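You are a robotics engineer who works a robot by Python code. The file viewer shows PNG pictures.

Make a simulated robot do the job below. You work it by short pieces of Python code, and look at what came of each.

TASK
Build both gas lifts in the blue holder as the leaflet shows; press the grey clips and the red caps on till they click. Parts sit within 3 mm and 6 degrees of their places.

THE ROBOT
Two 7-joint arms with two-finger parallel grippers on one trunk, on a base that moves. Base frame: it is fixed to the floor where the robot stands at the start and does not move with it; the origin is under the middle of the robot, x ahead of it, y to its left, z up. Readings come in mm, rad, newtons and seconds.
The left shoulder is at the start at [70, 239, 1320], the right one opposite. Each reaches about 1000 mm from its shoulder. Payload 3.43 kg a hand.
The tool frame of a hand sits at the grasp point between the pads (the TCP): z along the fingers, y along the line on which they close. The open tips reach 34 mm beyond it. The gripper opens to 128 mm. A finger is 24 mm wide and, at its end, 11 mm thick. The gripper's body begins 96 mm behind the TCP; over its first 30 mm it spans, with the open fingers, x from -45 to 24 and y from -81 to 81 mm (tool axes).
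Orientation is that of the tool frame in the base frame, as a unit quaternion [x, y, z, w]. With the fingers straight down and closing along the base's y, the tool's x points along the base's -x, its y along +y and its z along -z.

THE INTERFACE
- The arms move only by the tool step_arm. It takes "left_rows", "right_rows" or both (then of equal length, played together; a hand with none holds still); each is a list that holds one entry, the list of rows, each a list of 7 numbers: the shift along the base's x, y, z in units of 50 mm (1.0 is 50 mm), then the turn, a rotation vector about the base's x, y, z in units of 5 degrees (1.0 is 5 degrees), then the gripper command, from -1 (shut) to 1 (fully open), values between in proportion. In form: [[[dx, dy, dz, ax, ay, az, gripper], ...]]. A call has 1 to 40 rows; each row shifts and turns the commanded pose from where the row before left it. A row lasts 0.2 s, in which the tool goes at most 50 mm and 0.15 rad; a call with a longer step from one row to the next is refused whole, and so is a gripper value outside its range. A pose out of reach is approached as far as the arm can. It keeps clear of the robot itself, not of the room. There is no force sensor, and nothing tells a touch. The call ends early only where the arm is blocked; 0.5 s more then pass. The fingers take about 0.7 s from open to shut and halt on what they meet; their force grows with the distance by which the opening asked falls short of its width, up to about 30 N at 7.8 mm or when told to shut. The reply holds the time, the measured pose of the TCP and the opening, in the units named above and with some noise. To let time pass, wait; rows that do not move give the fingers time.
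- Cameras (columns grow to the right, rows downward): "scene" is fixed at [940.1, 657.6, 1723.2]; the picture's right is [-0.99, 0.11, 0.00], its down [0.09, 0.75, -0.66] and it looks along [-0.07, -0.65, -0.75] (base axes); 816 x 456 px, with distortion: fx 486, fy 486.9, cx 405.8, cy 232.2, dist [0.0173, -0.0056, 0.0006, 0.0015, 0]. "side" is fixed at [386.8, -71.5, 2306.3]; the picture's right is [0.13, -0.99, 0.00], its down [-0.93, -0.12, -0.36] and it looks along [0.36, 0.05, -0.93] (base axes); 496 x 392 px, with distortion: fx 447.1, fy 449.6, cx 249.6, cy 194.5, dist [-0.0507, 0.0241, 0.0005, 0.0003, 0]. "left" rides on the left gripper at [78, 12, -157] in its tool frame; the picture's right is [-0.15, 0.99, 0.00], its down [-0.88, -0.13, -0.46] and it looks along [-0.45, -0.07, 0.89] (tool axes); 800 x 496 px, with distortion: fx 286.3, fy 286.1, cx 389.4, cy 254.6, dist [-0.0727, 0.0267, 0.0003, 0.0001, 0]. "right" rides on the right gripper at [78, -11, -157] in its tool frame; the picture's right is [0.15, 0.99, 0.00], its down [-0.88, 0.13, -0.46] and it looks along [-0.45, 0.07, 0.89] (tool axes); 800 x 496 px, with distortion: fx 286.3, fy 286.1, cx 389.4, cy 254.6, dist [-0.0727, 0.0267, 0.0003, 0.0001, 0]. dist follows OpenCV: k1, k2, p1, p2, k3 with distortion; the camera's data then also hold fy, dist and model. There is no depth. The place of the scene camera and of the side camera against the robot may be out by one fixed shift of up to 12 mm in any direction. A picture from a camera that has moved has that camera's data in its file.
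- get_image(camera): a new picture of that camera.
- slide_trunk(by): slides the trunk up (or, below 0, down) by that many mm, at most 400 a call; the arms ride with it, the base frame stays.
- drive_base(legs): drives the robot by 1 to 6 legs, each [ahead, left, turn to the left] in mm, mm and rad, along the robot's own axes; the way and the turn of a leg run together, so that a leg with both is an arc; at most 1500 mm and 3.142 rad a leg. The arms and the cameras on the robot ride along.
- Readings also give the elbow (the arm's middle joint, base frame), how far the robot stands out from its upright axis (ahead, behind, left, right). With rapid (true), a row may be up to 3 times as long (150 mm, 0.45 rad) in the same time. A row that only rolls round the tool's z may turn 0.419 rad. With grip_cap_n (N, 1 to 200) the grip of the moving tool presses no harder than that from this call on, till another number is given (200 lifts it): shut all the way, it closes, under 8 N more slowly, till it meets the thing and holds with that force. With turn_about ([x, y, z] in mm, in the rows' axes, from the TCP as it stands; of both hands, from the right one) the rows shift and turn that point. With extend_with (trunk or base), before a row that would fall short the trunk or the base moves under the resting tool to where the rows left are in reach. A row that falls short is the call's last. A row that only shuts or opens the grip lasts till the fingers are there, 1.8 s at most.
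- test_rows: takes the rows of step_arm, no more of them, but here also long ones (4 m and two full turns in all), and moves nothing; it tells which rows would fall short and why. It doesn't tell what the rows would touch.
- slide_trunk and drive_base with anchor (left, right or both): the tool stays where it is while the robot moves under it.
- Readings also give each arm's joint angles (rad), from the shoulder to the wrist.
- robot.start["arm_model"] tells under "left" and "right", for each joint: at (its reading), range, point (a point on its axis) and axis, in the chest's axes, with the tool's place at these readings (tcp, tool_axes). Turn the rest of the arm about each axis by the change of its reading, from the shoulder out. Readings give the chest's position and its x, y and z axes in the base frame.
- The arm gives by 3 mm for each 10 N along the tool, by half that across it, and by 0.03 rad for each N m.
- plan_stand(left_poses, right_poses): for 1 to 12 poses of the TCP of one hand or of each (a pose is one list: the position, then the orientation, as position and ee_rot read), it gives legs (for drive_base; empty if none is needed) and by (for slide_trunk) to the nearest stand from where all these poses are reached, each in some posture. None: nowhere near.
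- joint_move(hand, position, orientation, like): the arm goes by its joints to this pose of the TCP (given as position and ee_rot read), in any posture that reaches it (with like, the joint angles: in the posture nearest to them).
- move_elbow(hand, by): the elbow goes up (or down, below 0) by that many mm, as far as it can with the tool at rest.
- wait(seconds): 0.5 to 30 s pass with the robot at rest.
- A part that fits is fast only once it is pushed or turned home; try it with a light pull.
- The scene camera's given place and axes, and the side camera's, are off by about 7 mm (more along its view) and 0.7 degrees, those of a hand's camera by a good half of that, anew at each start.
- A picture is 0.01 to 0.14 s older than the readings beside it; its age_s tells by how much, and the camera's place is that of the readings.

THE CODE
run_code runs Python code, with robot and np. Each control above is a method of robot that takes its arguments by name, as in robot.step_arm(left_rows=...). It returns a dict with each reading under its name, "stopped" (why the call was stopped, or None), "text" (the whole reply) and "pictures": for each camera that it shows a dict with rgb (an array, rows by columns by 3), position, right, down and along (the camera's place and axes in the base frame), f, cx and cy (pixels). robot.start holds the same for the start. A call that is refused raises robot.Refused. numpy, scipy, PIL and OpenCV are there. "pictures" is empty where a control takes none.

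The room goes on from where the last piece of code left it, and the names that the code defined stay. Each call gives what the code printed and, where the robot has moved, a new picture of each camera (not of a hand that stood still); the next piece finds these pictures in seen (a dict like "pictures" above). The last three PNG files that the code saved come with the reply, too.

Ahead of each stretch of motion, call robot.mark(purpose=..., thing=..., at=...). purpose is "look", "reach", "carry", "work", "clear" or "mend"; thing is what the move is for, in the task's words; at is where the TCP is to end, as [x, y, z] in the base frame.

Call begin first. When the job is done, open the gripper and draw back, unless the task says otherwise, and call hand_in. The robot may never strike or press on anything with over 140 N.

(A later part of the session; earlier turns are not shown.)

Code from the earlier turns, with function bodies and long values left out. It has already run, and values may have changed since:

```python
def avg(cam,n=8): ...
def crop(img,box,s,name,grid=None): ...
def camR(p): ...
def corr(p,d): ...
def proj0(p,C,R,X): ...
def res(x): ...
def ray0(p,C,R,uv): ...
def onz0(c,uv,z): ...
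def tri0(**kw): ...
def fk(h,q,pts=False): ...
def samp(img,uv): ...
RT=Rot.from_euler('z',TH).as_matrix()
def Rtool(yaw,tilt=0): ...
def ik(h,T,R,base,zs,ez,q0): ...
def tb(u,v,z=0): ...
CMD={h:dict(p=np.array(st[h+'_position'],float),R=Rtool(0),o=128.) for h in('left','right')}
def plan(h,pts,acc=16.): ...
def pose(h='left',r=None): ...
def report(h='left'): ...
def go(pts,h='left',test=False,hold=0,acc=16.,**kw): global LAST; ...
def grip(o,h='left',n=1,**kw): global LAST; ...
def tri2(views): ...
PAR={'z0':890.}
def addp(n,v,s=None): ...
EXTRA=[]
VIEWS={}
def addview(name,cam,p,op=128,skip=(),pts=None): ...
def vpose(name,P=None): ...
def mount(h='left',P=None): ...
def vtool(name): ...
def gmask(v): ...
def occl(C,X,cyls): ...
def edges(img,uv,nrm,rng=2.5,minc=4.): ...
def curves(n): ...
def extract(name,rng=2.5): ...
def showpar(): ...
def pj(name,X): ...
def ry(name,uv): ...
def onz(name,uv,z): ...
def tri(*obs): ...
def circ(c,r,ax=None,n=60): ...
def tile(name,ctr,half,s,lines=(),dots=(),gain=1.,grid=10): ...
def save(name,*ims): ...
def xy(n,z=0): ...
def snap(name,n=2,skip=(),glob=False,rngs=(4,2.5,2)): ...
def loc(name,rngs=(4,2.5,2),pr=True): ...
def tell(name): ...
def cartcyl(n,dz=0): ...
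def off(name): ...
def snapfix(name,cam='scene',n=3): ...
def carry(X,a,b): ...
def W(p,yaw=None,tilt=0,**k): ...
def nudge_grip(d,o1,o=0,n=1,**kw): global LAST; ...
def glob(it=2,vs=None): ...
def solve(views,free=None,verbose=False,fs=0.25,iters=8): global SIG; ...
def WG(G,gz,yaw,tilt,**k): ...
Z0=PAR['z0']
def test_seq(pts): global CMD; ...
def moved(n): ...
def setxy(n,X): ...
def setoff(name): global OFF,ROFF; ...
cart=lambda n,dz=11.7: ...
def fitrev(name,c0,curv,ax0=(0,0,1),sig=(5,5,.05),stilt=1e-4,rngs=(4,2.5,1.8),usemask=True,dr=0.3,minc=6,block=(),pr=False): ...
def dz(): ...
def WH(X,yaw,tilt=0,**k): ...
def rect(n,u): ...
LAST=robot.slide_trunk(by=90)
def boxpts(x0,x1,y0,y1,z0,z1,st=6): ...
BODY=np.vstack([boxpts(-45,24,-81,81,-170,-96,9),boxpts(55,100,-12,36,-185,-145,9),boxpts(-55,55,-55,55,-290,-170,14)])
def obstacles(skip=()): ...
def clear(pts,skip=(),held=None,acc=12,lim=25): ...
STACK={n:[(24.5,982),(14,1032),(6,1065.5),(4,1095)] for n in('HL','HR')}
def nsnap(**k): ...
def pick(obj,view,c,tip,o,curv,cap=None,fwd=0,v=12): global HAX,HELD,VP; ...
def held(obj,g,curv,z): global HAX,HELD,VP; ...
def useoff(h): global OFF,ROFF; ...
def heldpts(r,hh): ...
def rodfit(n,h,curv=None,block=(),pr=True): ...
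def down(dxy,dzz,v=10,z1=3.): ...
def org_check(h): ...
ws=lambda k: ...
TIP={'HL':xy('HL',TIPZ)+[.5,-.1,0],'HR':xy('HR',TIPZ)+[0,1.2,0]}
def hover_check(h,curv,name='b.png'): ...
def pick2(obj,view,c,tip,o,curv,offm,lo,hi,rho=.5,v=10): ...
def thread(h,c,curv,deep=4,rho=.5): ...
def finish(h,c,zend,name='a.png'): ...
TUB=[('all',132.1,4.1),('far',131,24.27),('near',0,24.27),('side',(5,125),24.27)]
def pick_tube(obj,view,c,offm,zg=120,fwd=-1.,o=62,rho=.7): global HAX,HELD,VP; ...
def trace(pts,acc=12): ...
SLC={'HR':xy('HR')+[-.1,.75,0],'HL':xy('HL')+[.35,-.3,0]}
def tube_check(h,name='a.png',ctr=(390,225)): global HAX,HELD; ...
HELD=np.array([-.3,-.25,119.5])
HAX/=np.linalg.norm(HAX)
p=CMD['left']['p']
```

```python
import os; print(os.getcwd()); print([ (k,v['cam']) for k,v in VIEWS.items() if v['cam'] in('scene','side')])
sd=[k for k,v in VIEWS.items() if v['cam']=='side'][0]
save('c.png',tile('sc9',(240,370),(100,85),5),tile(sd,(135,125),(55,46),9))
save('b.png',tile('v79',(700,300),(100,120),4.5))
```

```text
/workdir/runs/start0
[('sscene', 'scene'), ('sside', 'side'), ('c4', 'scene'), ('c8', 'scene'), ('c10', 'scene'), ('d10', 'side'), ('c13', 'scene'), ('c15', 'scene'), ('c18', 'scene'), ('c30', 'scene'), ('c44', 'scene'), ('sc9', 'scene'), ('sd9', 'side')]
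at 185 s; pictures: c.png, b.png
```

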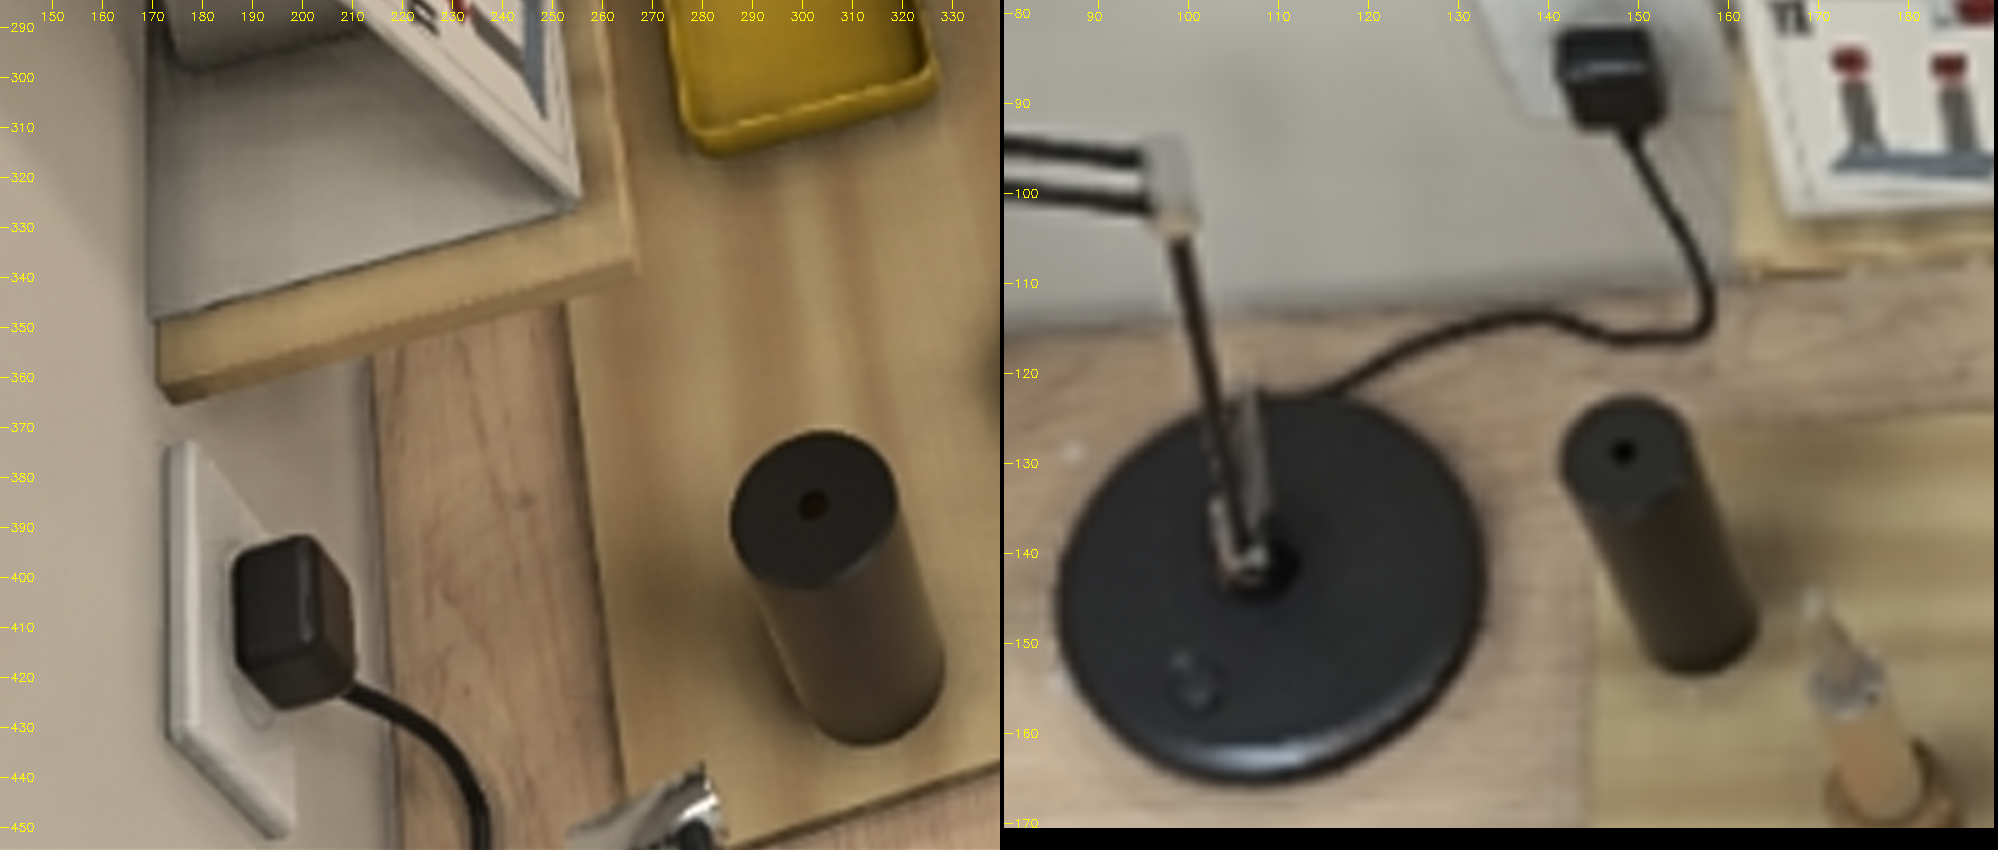

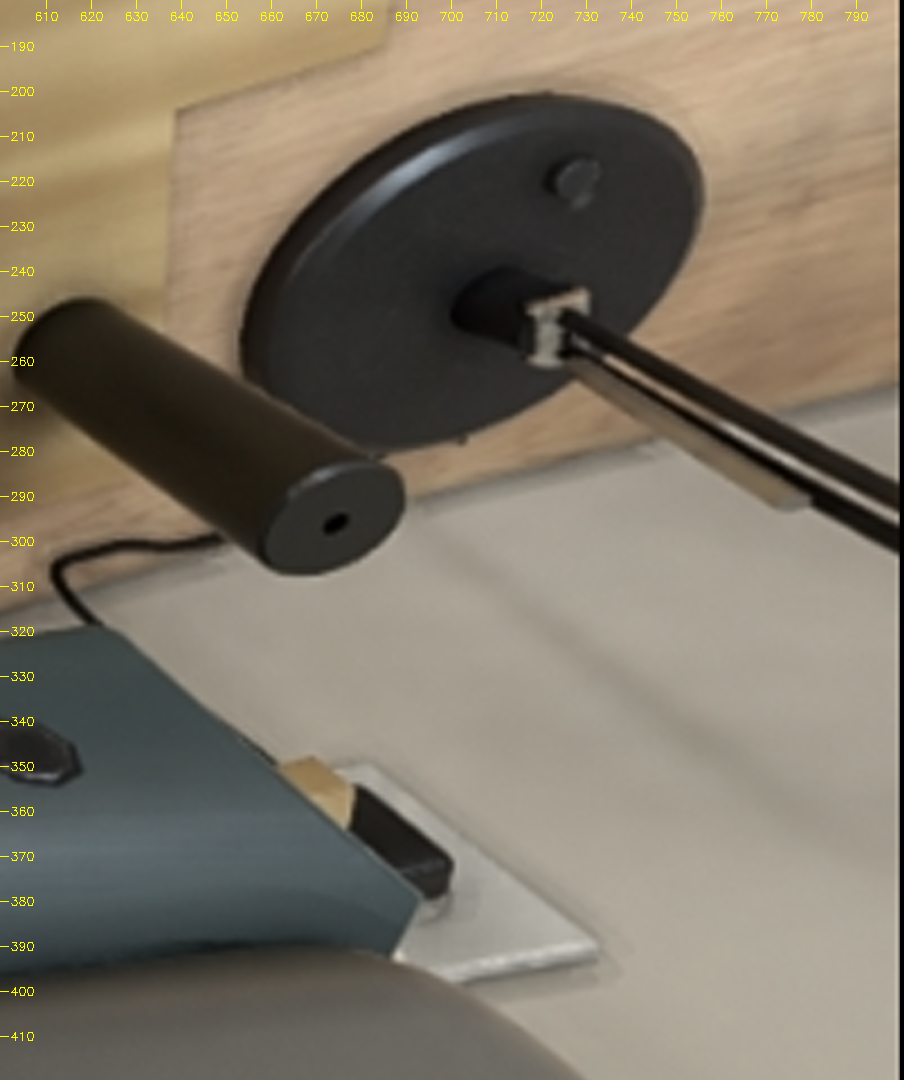

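```python
P={}
for k,obs in dict(shelf=[('sc9',(265.5,336.5)),('sside',(161,107)),('v79',(677.5,362.5))],shelf2=[('sc9',(265.5,336.5)),('sside',(161,107))],leafb=[('sc9',(255.5,324)),('sside',(166.5,102.3))],leaft=[('sc9',(106,192)),('sside',(147.5,15))],lampj=[('sc9',(276,447)),('sside',(98.5,100))],lampb=[('v79',(724,253)),('sside',(106,141))],plug=[('sc9',(201,400)),('sside',(146.5,86))]).items():
    X,e=tri(*obs); P[k]=X; print(k,X.round(0),(X@RT).round(0),e)
def body_clear(G,gz,yaw,tilt,o=66,dz=0):
    R=Rtool(yaw,tilt); T=G+[0,0,dz]-R[:,2]*gz; X=T+BODY@R.T; U=X@RT
    box=lambda lo,hi:np.linalg.norm(np.maximum(np.maximum(np.array(lo)-U,U-np.array(hi)),0),axis=1).min()
    def seg(a,b): 
        t=np.clip((X-a)@(b-a)/((b-a)@(b-a)),0,1); return np.linalg.norm(X-a-t[:,None]*(b-a),axis=1).min()
    s=P['shelf2']@RT
    w=T-236*R[:,2]
    return dict(shelf=box((s[0],-400,s[2]-20),(1300,s[1],s[2])),leaf=seg(P['leafb'],P['leaft']),leafb=seg(P['leafb'],P['leafb']-100*RT[:,1]),lamp=seg(P['lampb'],P['lampj'])-12,plug=seg(P['plug'],P['plug']+[0,0,1])-25,wr=np.linalg.norm(w-[396.5,138.5,1410]))
for yaw in(-30,-20,-10,0,11):
    for tilt in(0,8,12):
        print(yaw,tilt,{k:round(v) for k,v in body_clear(xy('tL',1012),0,yaw,tilt).items()},'HL wr',round(np.linalg.norm(xy('HL',1235)-236*Rtool(yaw,tilt)[:,2]-[396.5,138.5,1410])))
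```

```text
shelf [1100.  299. 1101.] [1137.   81. 1101.] [array([-3.69, -2.99]), array([ 0.48, -2.08]), array([ 0.72, -2.99])]
shelf2 [1096.  301. 1095.] [1133.   83. 1095.] [array([-0.02, -0.01]), array([-0.01,  0.02])]
leafb [1109.  284. 1104.] [1143.   64. 1104.] [array([0.05, 0.02]), array([ 0.02, -0.05])]
leaft [1186.  298. 1391.] [1221.   63. 1391.] [array([-0.51, -0.22]), array([-0.04,  0.43])]
lampj [1060.  475. 1153.] [1132.  261. 1153.] [array([-1.06, -0.48]), array([-0.49,  0.87])]
lampb [1046.  513.  932.] [1125.  301.  932.] [array([ 0.26, -0.93]), array([ 0.87, -2.34])]
plug [1183.  372. 1067.] [1233.  137. 1067.] [array([-0.24, -0.09]), array([-0.09,  0.23])]
-30 0 {'shelf': 20, 'leaf': 35, 'leafb': 35, 'lamp': 36, 'plug': 43, 'wr': 709} HL wr 394
-30 8 {'shelf': 34, 'leaf': 49, 'leafb': 49, 'lamp': 24, 'plug': 57, 'wr': 688} HL wr 364
-30 12 {'shelf': 41, 'leaf': 57, 'leafb': 57, 'lamp': 21, 'plug': 64, 'wr': 679} HL wr 349
-20 0 {'shelf': 17, 'leaf': 29, 'leafb': 29, 'lamp': 31, 'plug': 54, 'wr': 709} HL wr 394
-20 8 {'shelf': 31, 'leaf': 44, 'leafb': 44, 'lamp': 29, 'plug': 69, 'wr': 684} HL wr 362
-20 12 {'shelf': 38, 'leaf': 51, 'leafb': 51, 'lamp': 29, 'plug': 76, 'wr': 673} HL wr 346
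-10 0 {'shelf': 14, 'leaf': 21, 'leafb': 21, 'lamp': 34, 'plug': 63, 'wr': 709} HL wr 394
-10 8 {'shelf': 26, 'leaf': 36, 'leafb': 36, 'lamp': 34, 'plug': 78, 'wr': 681} HL wr 361
-10 12 {'shelf': 33, 'leaf': 43, 'leafb': 43, 'lamp': 34, 'plug': 85, 'wr': 668} HL wr 345
0 0 {'shelf': 13, 'leaf': 11, 'leafb': 11, 'lamp': 35, 'plug': 68, 'wr': 709} HL wr 394
0 8 {'shelf': 21, 'leaf': 26, 'leafb': 26, 'lamp': 35, 'plug': 83, 'wr': 679} HL wr 361
0 12 {'shelf': 27, 'leaf': 33, 'leafb': 33, 'lamp': 35, 'plug': 91, 'wr': 665} HL wr 345
11 0 {'shelf': 13, 'leaf': 1, 'leafb': 5, 'lamp': 31, 'plug': 71, 'wr': 709} HL wr 394
11 8 {'shelf': 19, 'leaf': 13, 'leafb': 14, 'lamp': 31, 'plug': 85, 'wr': 677} HL wr 362
11 12 {'shelf': 22, 'leaf': 20, 'leafb': 21, 'lamp': 33, 'plug': 93, 'wr': 663} HL wr 347
at 185 s; pictures: none, as the robot has not moved
```

```python
STACK['HR']=[(25,1081),(4,1095)]
EXTRA.append((PAR['HR_x'],PAR['HR_y']+.7,26.5,940,1083))
OFF=np.array([-1.8,1.8,-.6]); ROFF=np.eye(3)
YT=(-10,8); p=CMD['left']['p']; s=xy('tL',1078)
pts=[dict(p=p+[55,0,8],v=26,r=30),W(s+[-45,-95,28],*YT,v=48,r=60,o=68),W(s+[0,-3,20],*YT,v=30,r=14),W(s,*YT,v=16)]
o_=CMD['left']['o']; CMD['left']['o']=66
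LAST['left_opening']=66; clear(pts); go(pts,acc=12,test=True); CMD['left']['o']=o_; LAST['left_opening']=49.4
print(trace(pts).round(0))
```

```text
17 rows; clearances {('fing', 'HR0'): (7.5, 1), ('body', 'shelf'): (15.3, 16), ('fing', 'tL'): (21.3, 17)}
17 every row is in reach
[[ 822.  -70. 1067.]
 [ 839.  -70. 1069.]
 [ 863.  -65. 1073.]
 [ 882.  -44. 1076.]
 [ 898.   -7. 1080.]
 [ 916.   35. 1084.]
 [ 934.   78. 1089.]
 [ 952.  120. 1093.]
 [ 970.  163. 1097.]
 [ 989.  205. 1101.]
 [1004.  240. 1103.]
 [1016.  267. 1104.]
 [1029.  294. 1102.]
 [1042.  320. 1100.]
 [1051.  340. 1097.]
 [1054.  347. 1084.]
 [1054.  348. 1078.]]
at 185 s; pictures: scene, side
```

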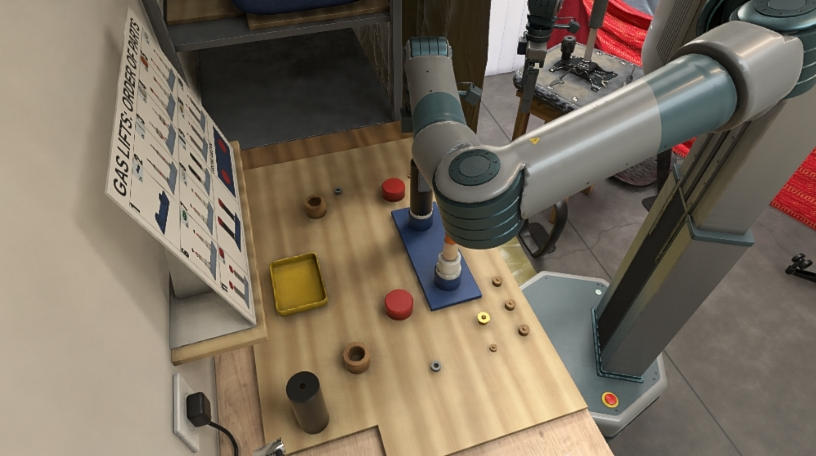

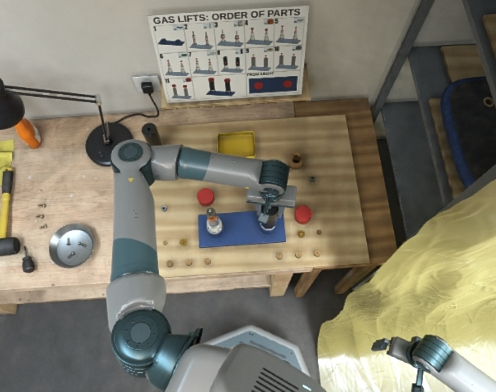

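```python
robot.mark(purpose='clear',thing='black tube (right lift)',at=[float(x) for x in p+OFF+[55,0,8]])
grip(66)
n=nsnap(); cR_,aR_,d=fitrev(n,SLC['HR']+[0,0,948.5],TUB[1:],stilt=.004,sig=(2,2,.3),rngs=(2.5,2,1.5),pr=True); print(cR_+132.1*aR_-xy('HR'))
save('b.png',tile(n,(390,235),(62,80),7,[circ(TIP['HR'],2.7,n=24)],dots=d,gain=1.6))
robot.mark(purpose='reach',thing='black tube (left lift)',at=[1053.8,347.6,1011])
go(pts,acc=12)
n=nsnap(); c,a,d=fitrev(n,xy('tL',Z0),TUB,pr=True)
save('a.png',tile(n,(390,215),(70,70),7,dots=d,gain=1.6))
```

```text
t 185.3 stop None pos [ 813.7  -70.6 1064.7] err [-3.91  0.95 -1.8 ] rot err deg [-0.06  0.19 -0.13] open 66.6 q [1.292, 0.665, -1.506, 2.002, -1.819, 1.56, -1.522] elb [795.0, 267.9, 1314.3] chest [267.4, -73.1, 1409.7]
v83 288 med px 0.118 [ 0.59 -0.03  1.04 -2.17  0.74 -1.79]
v83 vis TCP [ 815.31  -70.24 1066.05] vis-cmd [-2.31  1.31 -0.45] [-0.07 -0.09 -0.05] vis-read [1.61 0.36 1.35] [-0.01 -0.29  0.08]
v83 c [815.8  -69.77 948.62] sd [0.26 0.11 0.28] tilt deg [-0.02  0.11] dr [ 0.45 -0.14  0.39] med 0.13 [66, 49, 62]
[  -0.41    0.48 1080.72]
t 189.9 stop None pos [1053.8  347.4 1077.8] err [-1.84  1.62 -0.8 ] rot err deg [0.13 0.16 0.12] open 67.4 q [1.314, 1.15, -1.44, 1.239, -1.665, 1.3, -2.934] elb [695.8, 444.7, 1359.3] chest [266.7, -72.5, 1408.4]
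v84 261 med px 0.171 [-0.61 -0.81  0.91  0.26  0.37  1.62]
v84 vis TCP [1053.3   347.49 1078.26] vis-cmd [-2.34  1.71 -0.34] [0.05 0.05 0.07] vis-read [-0.5   0.09  0.46] [-0.08 -0.12 -0.04]
v84 c [1054.07  347.55  889.52] sd [0.12 0.06 0.05] tilt deg [0. 0.] dr [0.08 0.45 0.4  0.07] med 0.13 [18, 63, 45, 56]
at 190 s; pictures: scene, left, side, b.png, a.png
```

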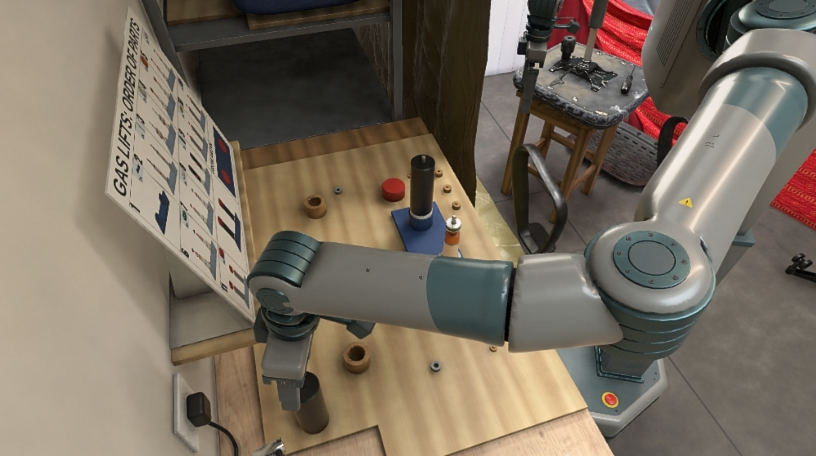

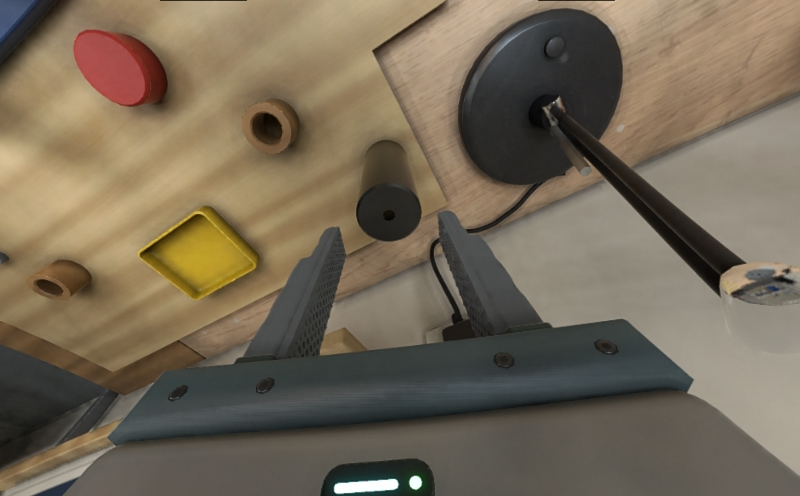

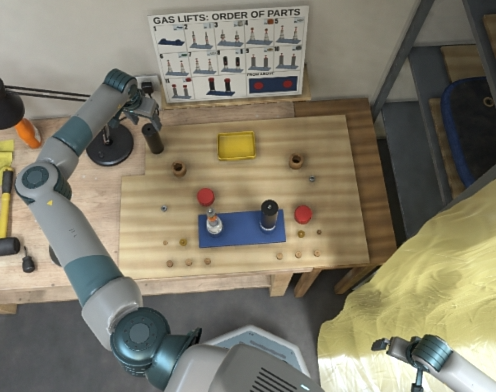

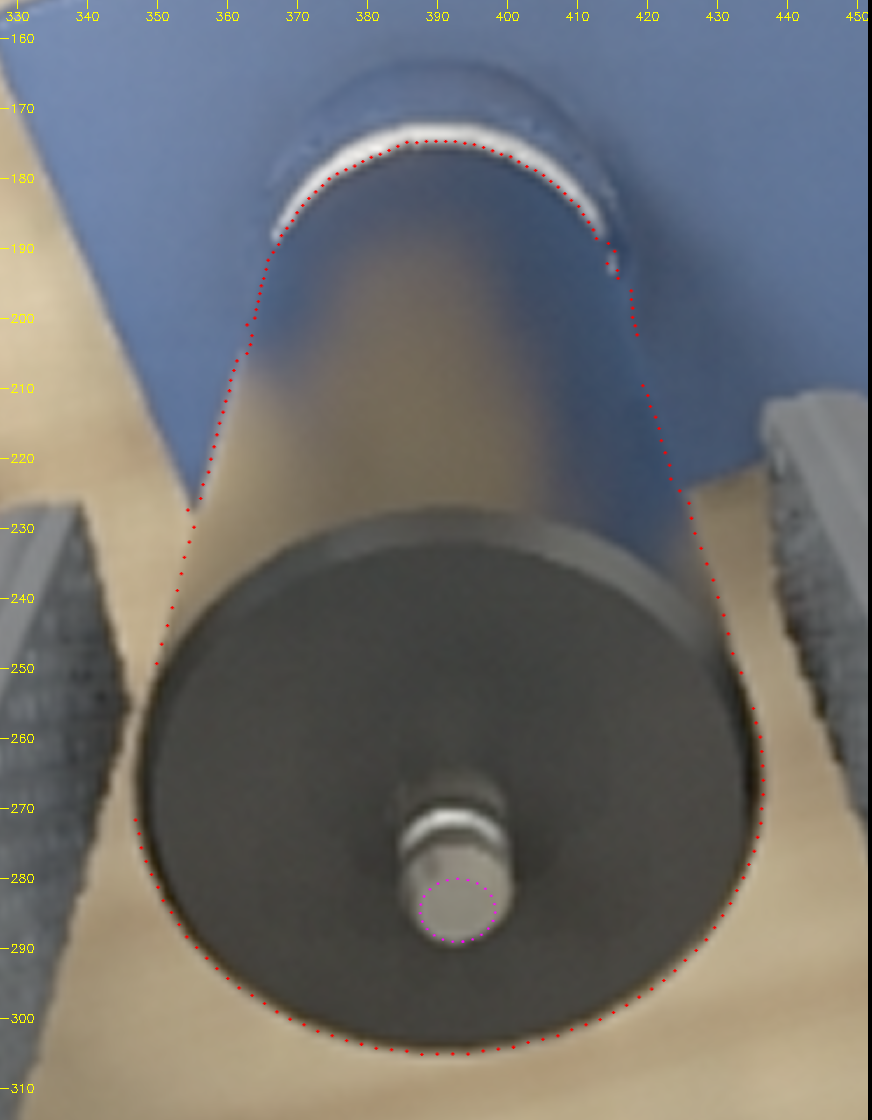

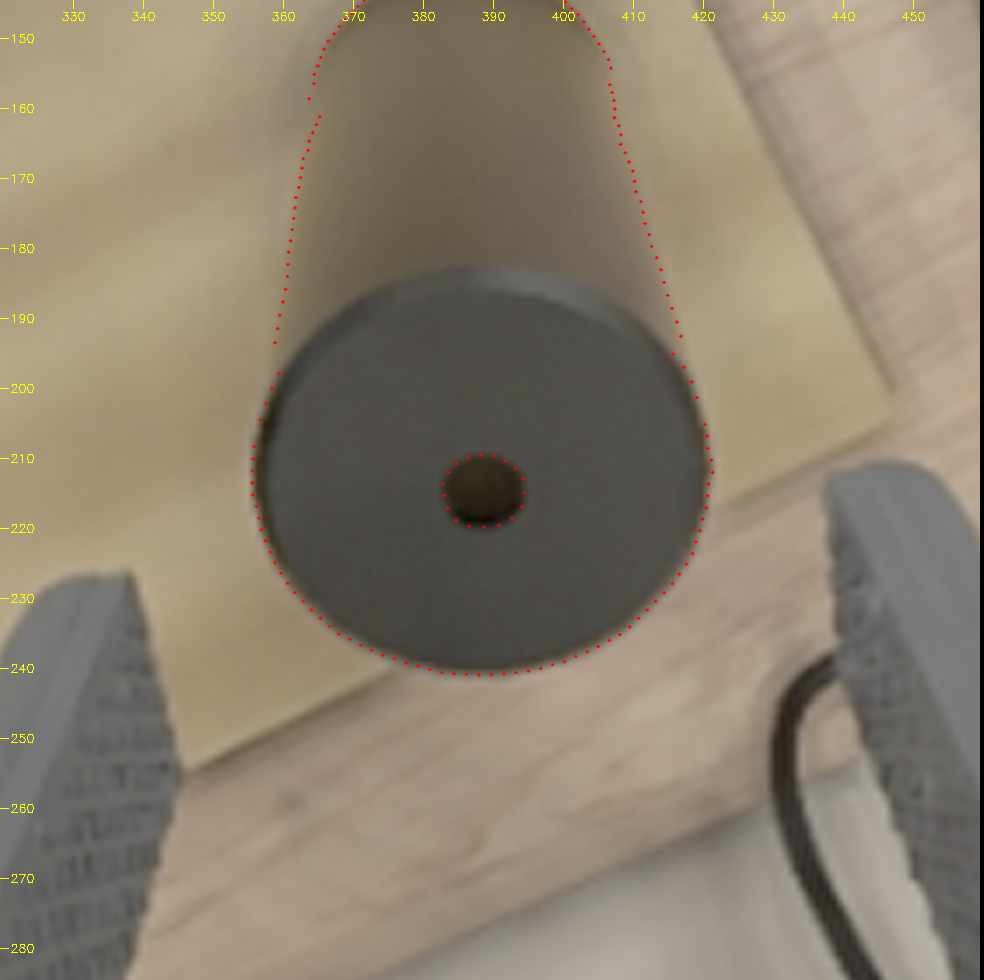

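```python
print([j['range'] for j in robot.start['arm_model']['left']['joints']] if 'joints' in robot.start['arm_model']['left'] else robot.start['arm_model']['left'])
p=CMD['left']['p']; rows,_=plan('left',[dict(p=p+[-2,0,-67],v=16)],9); txt=robot.test_rows(left_rows=[rows])['text']; print(txt)
if 'every row is in reach' in txt: pick_tube('tL',n,c,np.array([-2,1.7,-.5]),zg=121.5,fwd=-3)
```

```text
{'at': [1.69419, 0.75346, -1.41441, 1.79682, -1.42908, 1.78216, -2.07537], 'range': [[-1.15192, 2.96706], [-0.40143, 2.56563], [-2.56563, 2.56563], [0.03491, 2.51327], [-2.86234, 2.86234], [-2.00713, 2.00713], [-3.00197, 3.00197]], 'point': [[64.4, 163.5, 0.6], [64.4, 239.6, 0.6], [157.4, 327.5, 12.5], [395.6, 509.2, 48.2], [474.2, 433.6, 75.9], [582.2, 237.8, 124.8], [582.6, 237.8, 69.8]], 'axis': [[0.0, -1.0, 0.0001], [-0.1272, 0.0001, 0.9919], [-0.7234, -0.6842, -0.0927], [0.2313, -0.1137, -0.9662], [-0.4719, 0.8554, -0.2137], [0.8749, 0.4843, 0.0062], [-0.0073, 0.0004, 1.0]], 'slides': [False, False, False, False, False, False, False], 'tcp': [583.9, 237.7, -111.2], 'tool_axes': [[-1.0, -0.001, -0.0073], [-0.001, 1.0, -0.0004], [0.0073, -0.0004, -1.0]]}
every row is in reach
t 191.6 stop None pos [1049.4  347.2 1011.7] err [-3.99  0.85  0.71] rot err deg [0.   0.17 0.34] open 61.8 q [1.229, 1.119, -1.492, 1.185, -1.648, 1.166, -2.95] elb [697.4, 435.7, 1338.2] chest [266.6, -72.5, 1408.1]
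v85 293 med px 0.239 [ 0.53 -0.54  0.03  0.92 -0.21  2.44]
v85 vis TCP [1049.14  348.28 1011.58] vis-cmd [-4.24  1.93  0.58] [0.02 0.22 0.08] vis-read [-0.26  1.08 -0.12] [ 0.02  0.05 -0.26]
v85 c [1054.36  347.32  889.53] sd [0.12 0.05 0.05] tilt deg [0. 0.] dr [0.05 0.42 0.47 0.36] med 0.18 [22, 64, 51, 82]
part in tool before closing [-5.19 -0.04  1.26]
t 192.6 stop None pos [1049.5  347.2 1011.7] err [-3.89  0.85  0.71] rot err deg [-0.1   0.3   0.21] open 49.7 q [1.227, 1.119, -1.491, 1.183, -1.648, 1.166, -2.953] elb [697.4, 435.7, 1338.2] chest [266.6, -72.8, 1408.1]
v86 105 med px 0.122 [ 0.55 -1.24  0.08  0.47 -0.31  0.71]
v86 vis TCP [1048.9   348.45 1011.12] vis-cmd [-4.49  2.1   0.12] [-0.07  0.21  0.14] vis-read [-0.6   1.25 -0.58] [ 0.02 -0.09 -0.08]
v86 c [1053.68  347.43  889.53] sd [0.26 0.12 0.05] tilt deg [0.28 0.05] dr [ 0.38 -0.24  0.33  0.07] med 0.11 [24, 47, 51, 50]
HELD [ 11.68   0.05 121.12] HAX [-0.14 -0.   -0.99]
at 193 s; pictures: scene, left, side, a.png
```

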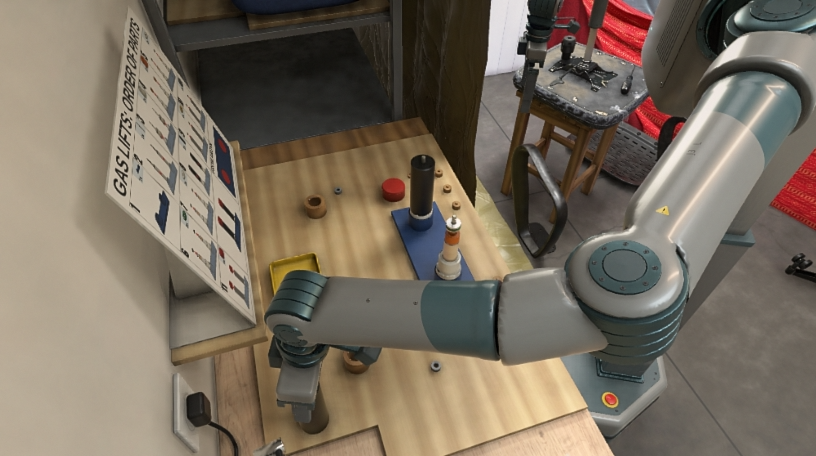

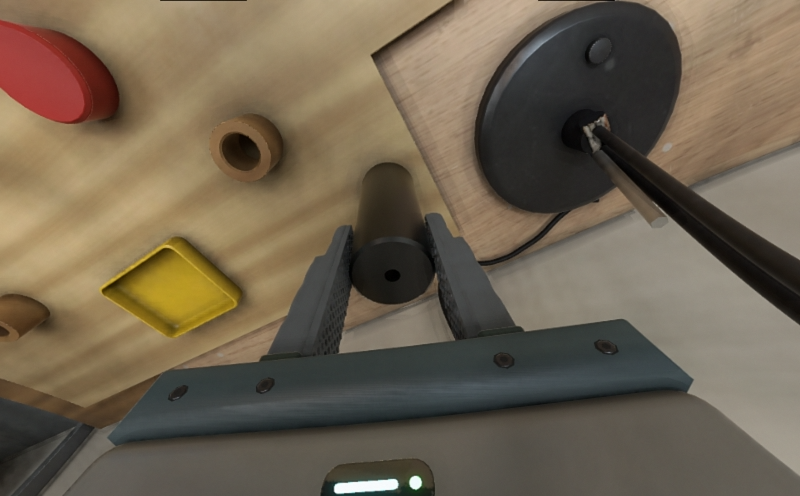

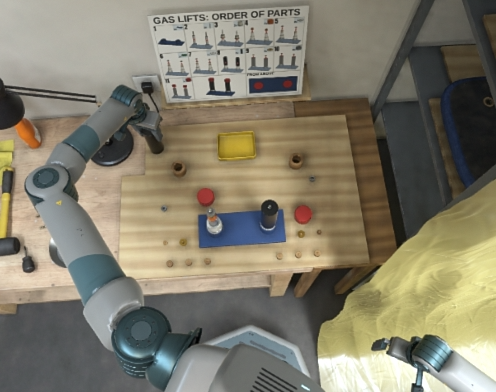

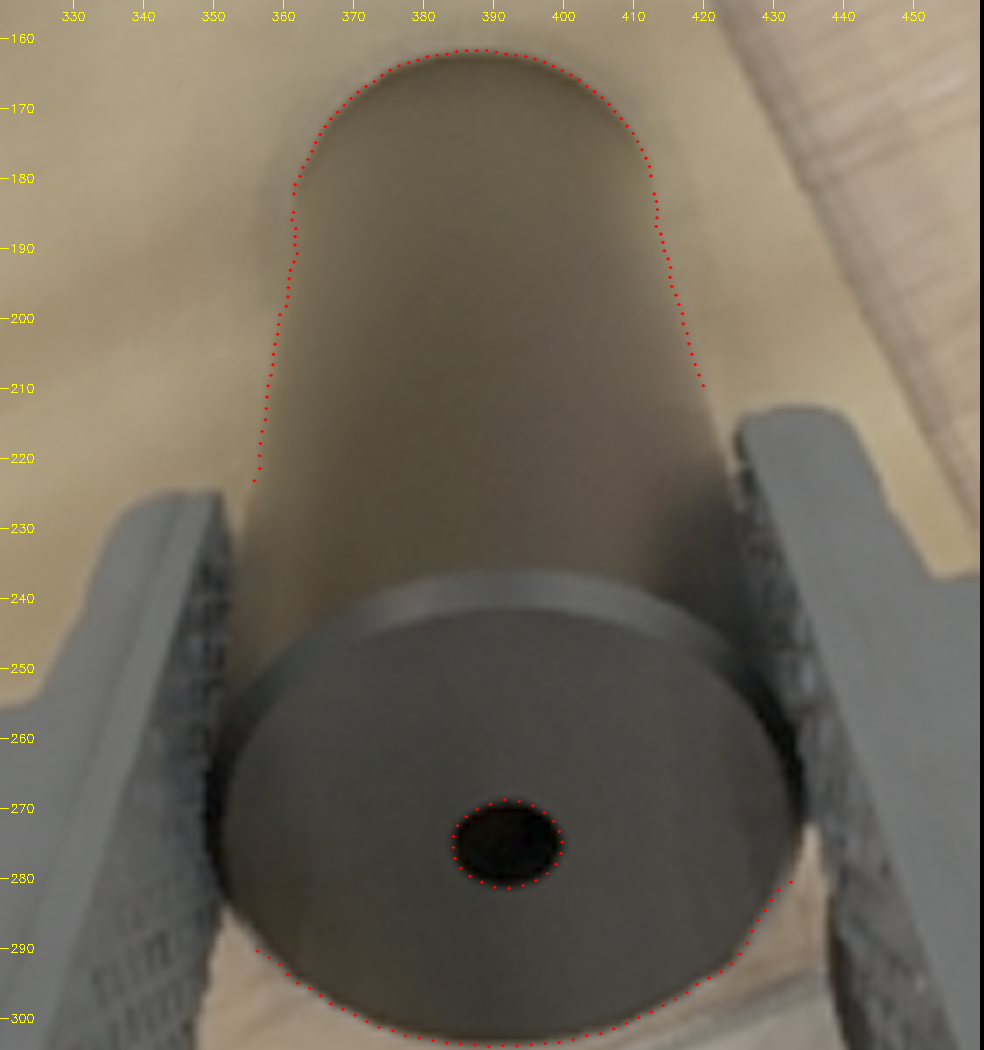

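```python
T,R=vtool(VP); HAX=(HAX+R.T@[0,0,1.]); HAX/=np.linalg.norm(HAX); HELD=HELD+[-.3,0,0]; print(HAX,HELD)
TT=float(np.degrees(np.arcsin(-HAX[0]))); print('tilt',TT)
useoff('HL'); p=CMD['left']['p']; b=SLC['HL'].copy()
pts=[dict(p=p+[-4,-2,70],v=30,r=45),WH(b+[75,70,1128],0,TT,v=46,r=45),WH(b+[0,0,1127],0,TT,v=26,r=16),WH(b+[0,0,1102],0,TT,v=14)]
hp=np.vstack([HELD+HAX*z+np.outer(np.cos(np.arange(16)*np.pi/8),[25,0,0])+np.outer(np.sin(np.arange(16)*np.pi/8),[0,25,0]) for z in np.linspace(0,132,14)])
clear(pts,held=hp); go(pts,acc=10,test=True)
```

```text
[-0.14 -0.   -0.99] [ 11.38   0.05 121.12]
tilt 7.943703956259018
17 rows; clearances {('body', 'lamp'): (24.5, 0), ('body', 'shelf'): (17.5, 0), ('held', 'HL2'): (20.7, 17), ('held', 'HL1'): (23.9, 17)}
18 every row is in reach
at 193 s; pictures: scene, side
```

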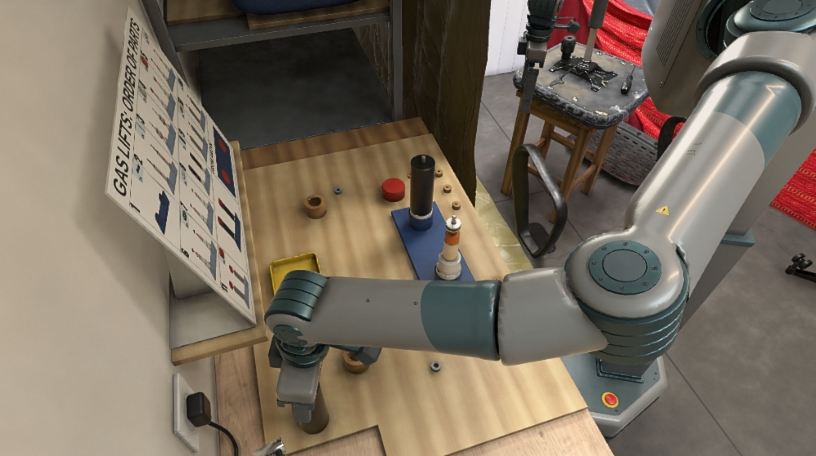

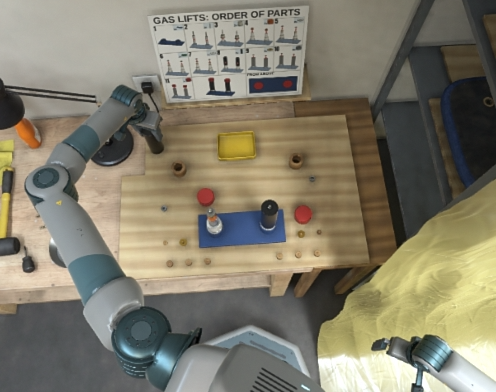

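```python
robot.mark(purpose='carry',thing='black tube (left lift)',at=[778,96.4,1070])
go(pts,acc=10)
n,c,top=tube_check('HL',ctr=(390,222))
```

```text
t 197.6 stop None pos [ 778.7   94.8 1223.8] err [-0.84  0.93  0.57] rot err deg [0.17 0.29 0.01] open 49.7 q [1.538, 1.107, -1.358, 2.396, -1.588, 1.705, -1.578] elb [713.8, 429.8, 1410.0] chest [266.4, -71.1, 1409.7]
v87 188 med px 0.181 [-0.13 -0.52  0.41  0.6  -0.3   0.11]
v87 vis TCP [ 778.63   96.68 1223.15] vis-cmd [-0.91  2.82 -0.08] [ 0.01  0.14 -0.02] vis-read [-0.07  1.88 -0.65] [-0.16 -0.14 -0.03]
v87 c [ 783.64   96.82 1101.71] sd [0.29 0.09 0.28] tilt deg [ 0.17 -0.04] dr [ 0.33 -0.27  0.28  0.58] med 0.12 [23, 47, 51, 49]
in hand: bottom [ 11.82   0.23 120.97] top [-6.82  0.04 -9.81]
bottom-sleeve [   0.12    0.41 1101.71] top-tip [  0.67   0.25 139.01] | by HELD: bottom [   0.58    0.22 1101.62] top [  0.74   0.12 138.92]
at 198 s; pictures: scene, left, side, a.png
```

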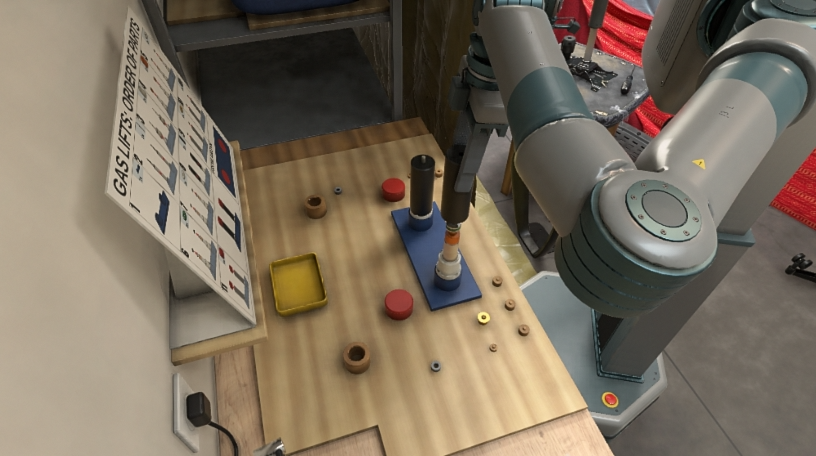

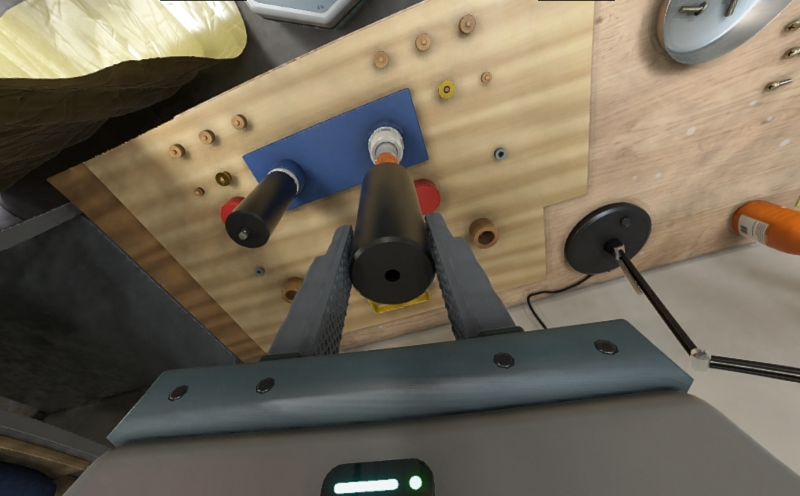

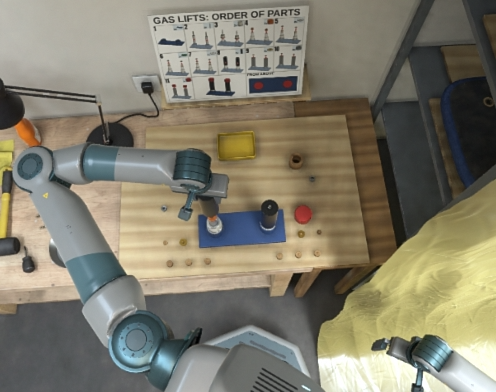

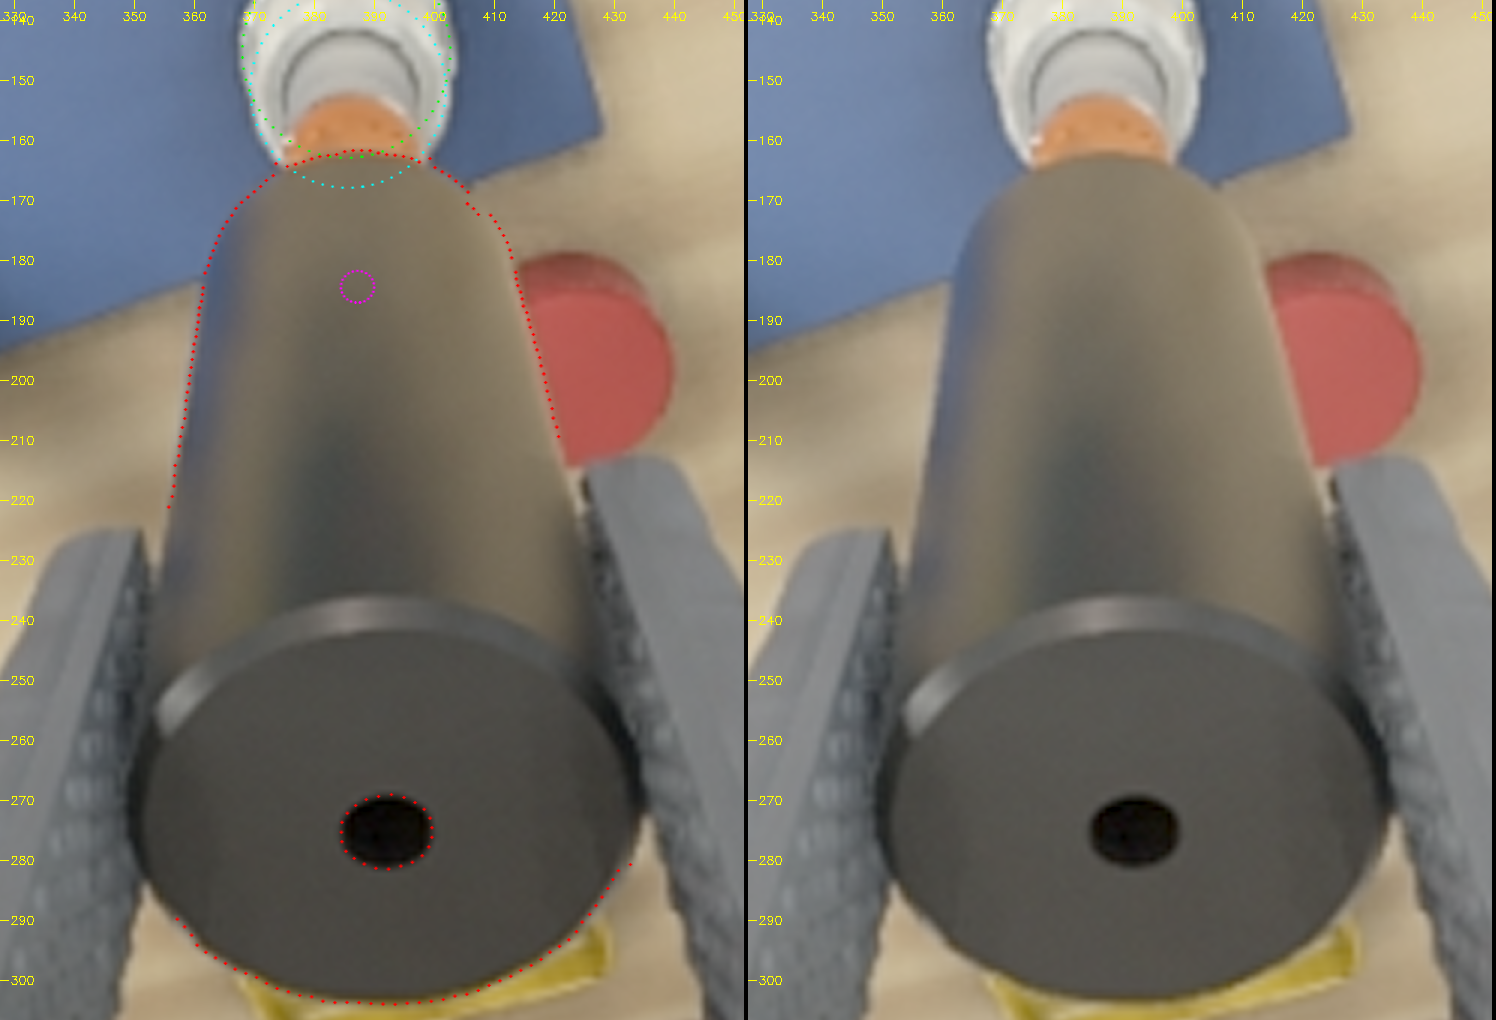

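```python
p=CMD['left']['p']
go([dict(p=p+[-.2,0,-25],v=14,r=5),dict(p=p+[-.2,0,-115.5],v=22)],acc=8)
n,c,top=tube_check('HL',ctr=(390,222))
```

```text
t 199.9 stop None pos [ 776.5   94.2 1107.5] err [-2.84  0.33 -0.23] rot err deg [0.17 0.29 0.01] open 49.7 q [1.319, 1.108, -1.497, 2.393, -1.899, 1.55, -1.571] elb [709.3, 431.2, 1353.4] chest [266.3, -71.5, 1407.5]
v88 176 med px 0.159 [ 0.07 -0.73  1.22  0.57  0.18 -0.56]
v88 vis TCP [ 776.38   94.65 1106.09] vis-cmd [-2.96  0.79 -1.64] [0.17 0.18 0.04] vis-read [-0.12  0.45 -1.41] [-0.   -0.11  0.03]
v88 c [781.38  95.09 984.6 ] sd [0.28 0.1  0.28] tilt deg [ 0.17 -0.19] dr [ 0.36 -0.11  0.16  0.4 ] med 0.1 [23, 47, 51, 49]
in hand: bottom [ 11.77   0.19 121.02] top [-6.79  0.04 -9.77]
bottom-sleeve [ -2.14  -1.32 984.6 ] top-tip [-1.61 -1.8  21.9 ] | by HELD: bottom [ -1.74  -1.47 984.55] top [-1.5  -1.93 21.85]
at 200 s; pictures: scene, left, side, a.png
```

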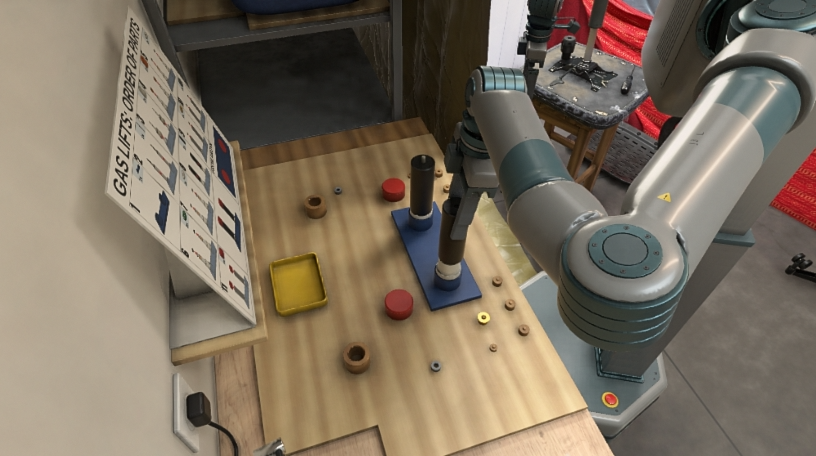

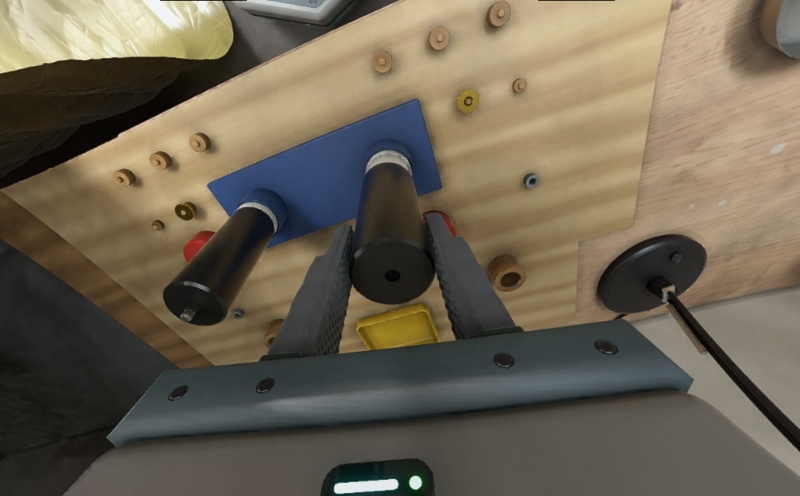

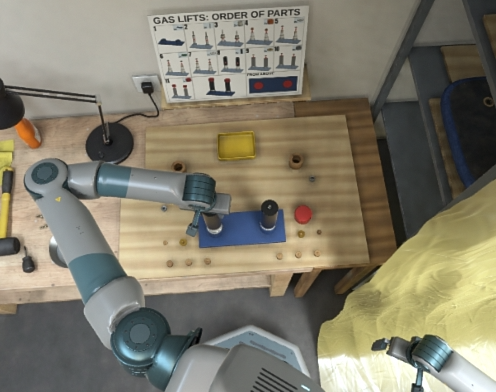

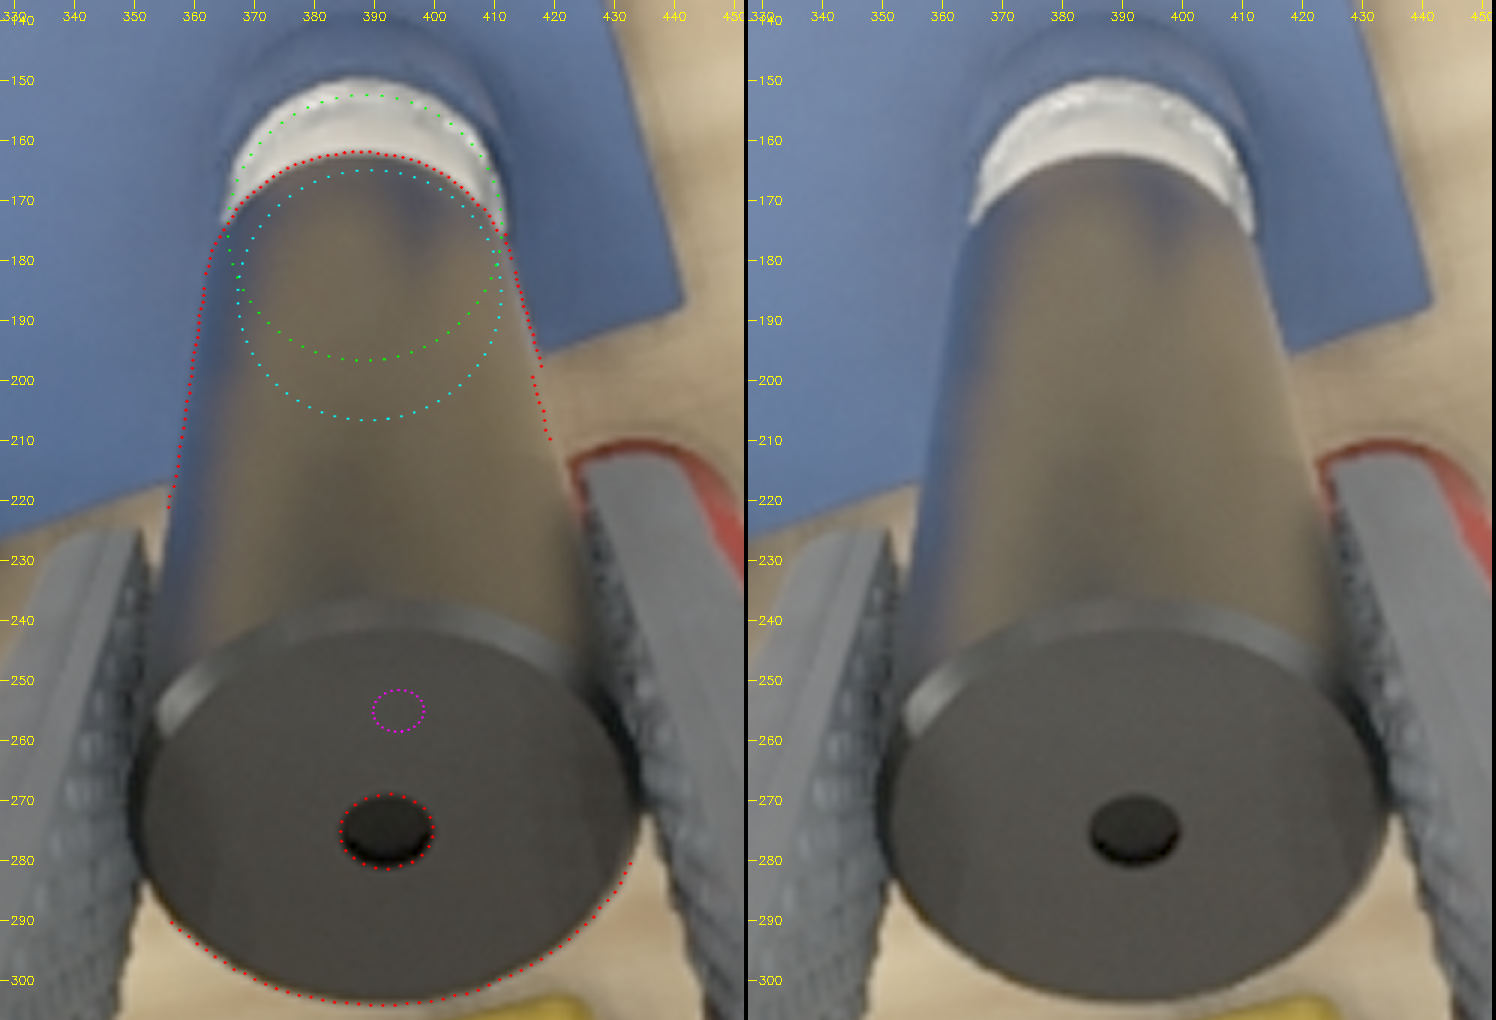

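```python
p=CMD['left']['p']; d=np.array([1.2,1.15,0])
go([dict(p=p+d+[0,0,-1],v=2.5,r=.4),dict(p=p+d+[0,0,-16],v=5)],acc=5)
n,c,top=tube_check('HL',ctr=(390,222))
```

```text
t 201.3 stop None pos [ 779.5   96.6 1092.7] err [-1.04  1.58  0.97] rot err deg [0.17 0.29 0.01] open 49.7 q [1.29, 1.108, -1.51, 2.379, -1.937, 1.529, -1.58] elb [704.7, 434.2, 1348.9] chest [266.3, -71.5, 1407.5]
v89 189 med px 0.184 [-0.83 -0.54  0.73  1.02  0.06  1.11]
v89 vis TCP [ 777.83   96.47 1091.32] vis-cmd [-2.72  1.45 -0.41] [0.14 0.1  0.02] vis-read [-1.67 -0.13 -1.38] [-0.03 -0.19  0.01]
v89 c [782.96  96.85 969.84] sd [0.28 0.09 0.28] tilt deg [ 0.12 -0.14] dr [ 0.34 -0.14  0.14  0.46] med 0.1 [23, 46, 51, 49]
in hand: bottom [ 11.8    0.2  121.02] top [-6.83  0.09 -9.76]
bottom-sleeve [ -0.56   0.44 969.84] top-tip [-0.13  0.06  7.14] | by HELD: bottom [ -0.13   0.29 969.79] top [-0.08 -0.12  7.09]
at 201 s; pictures: scene, left, side, a.png
```

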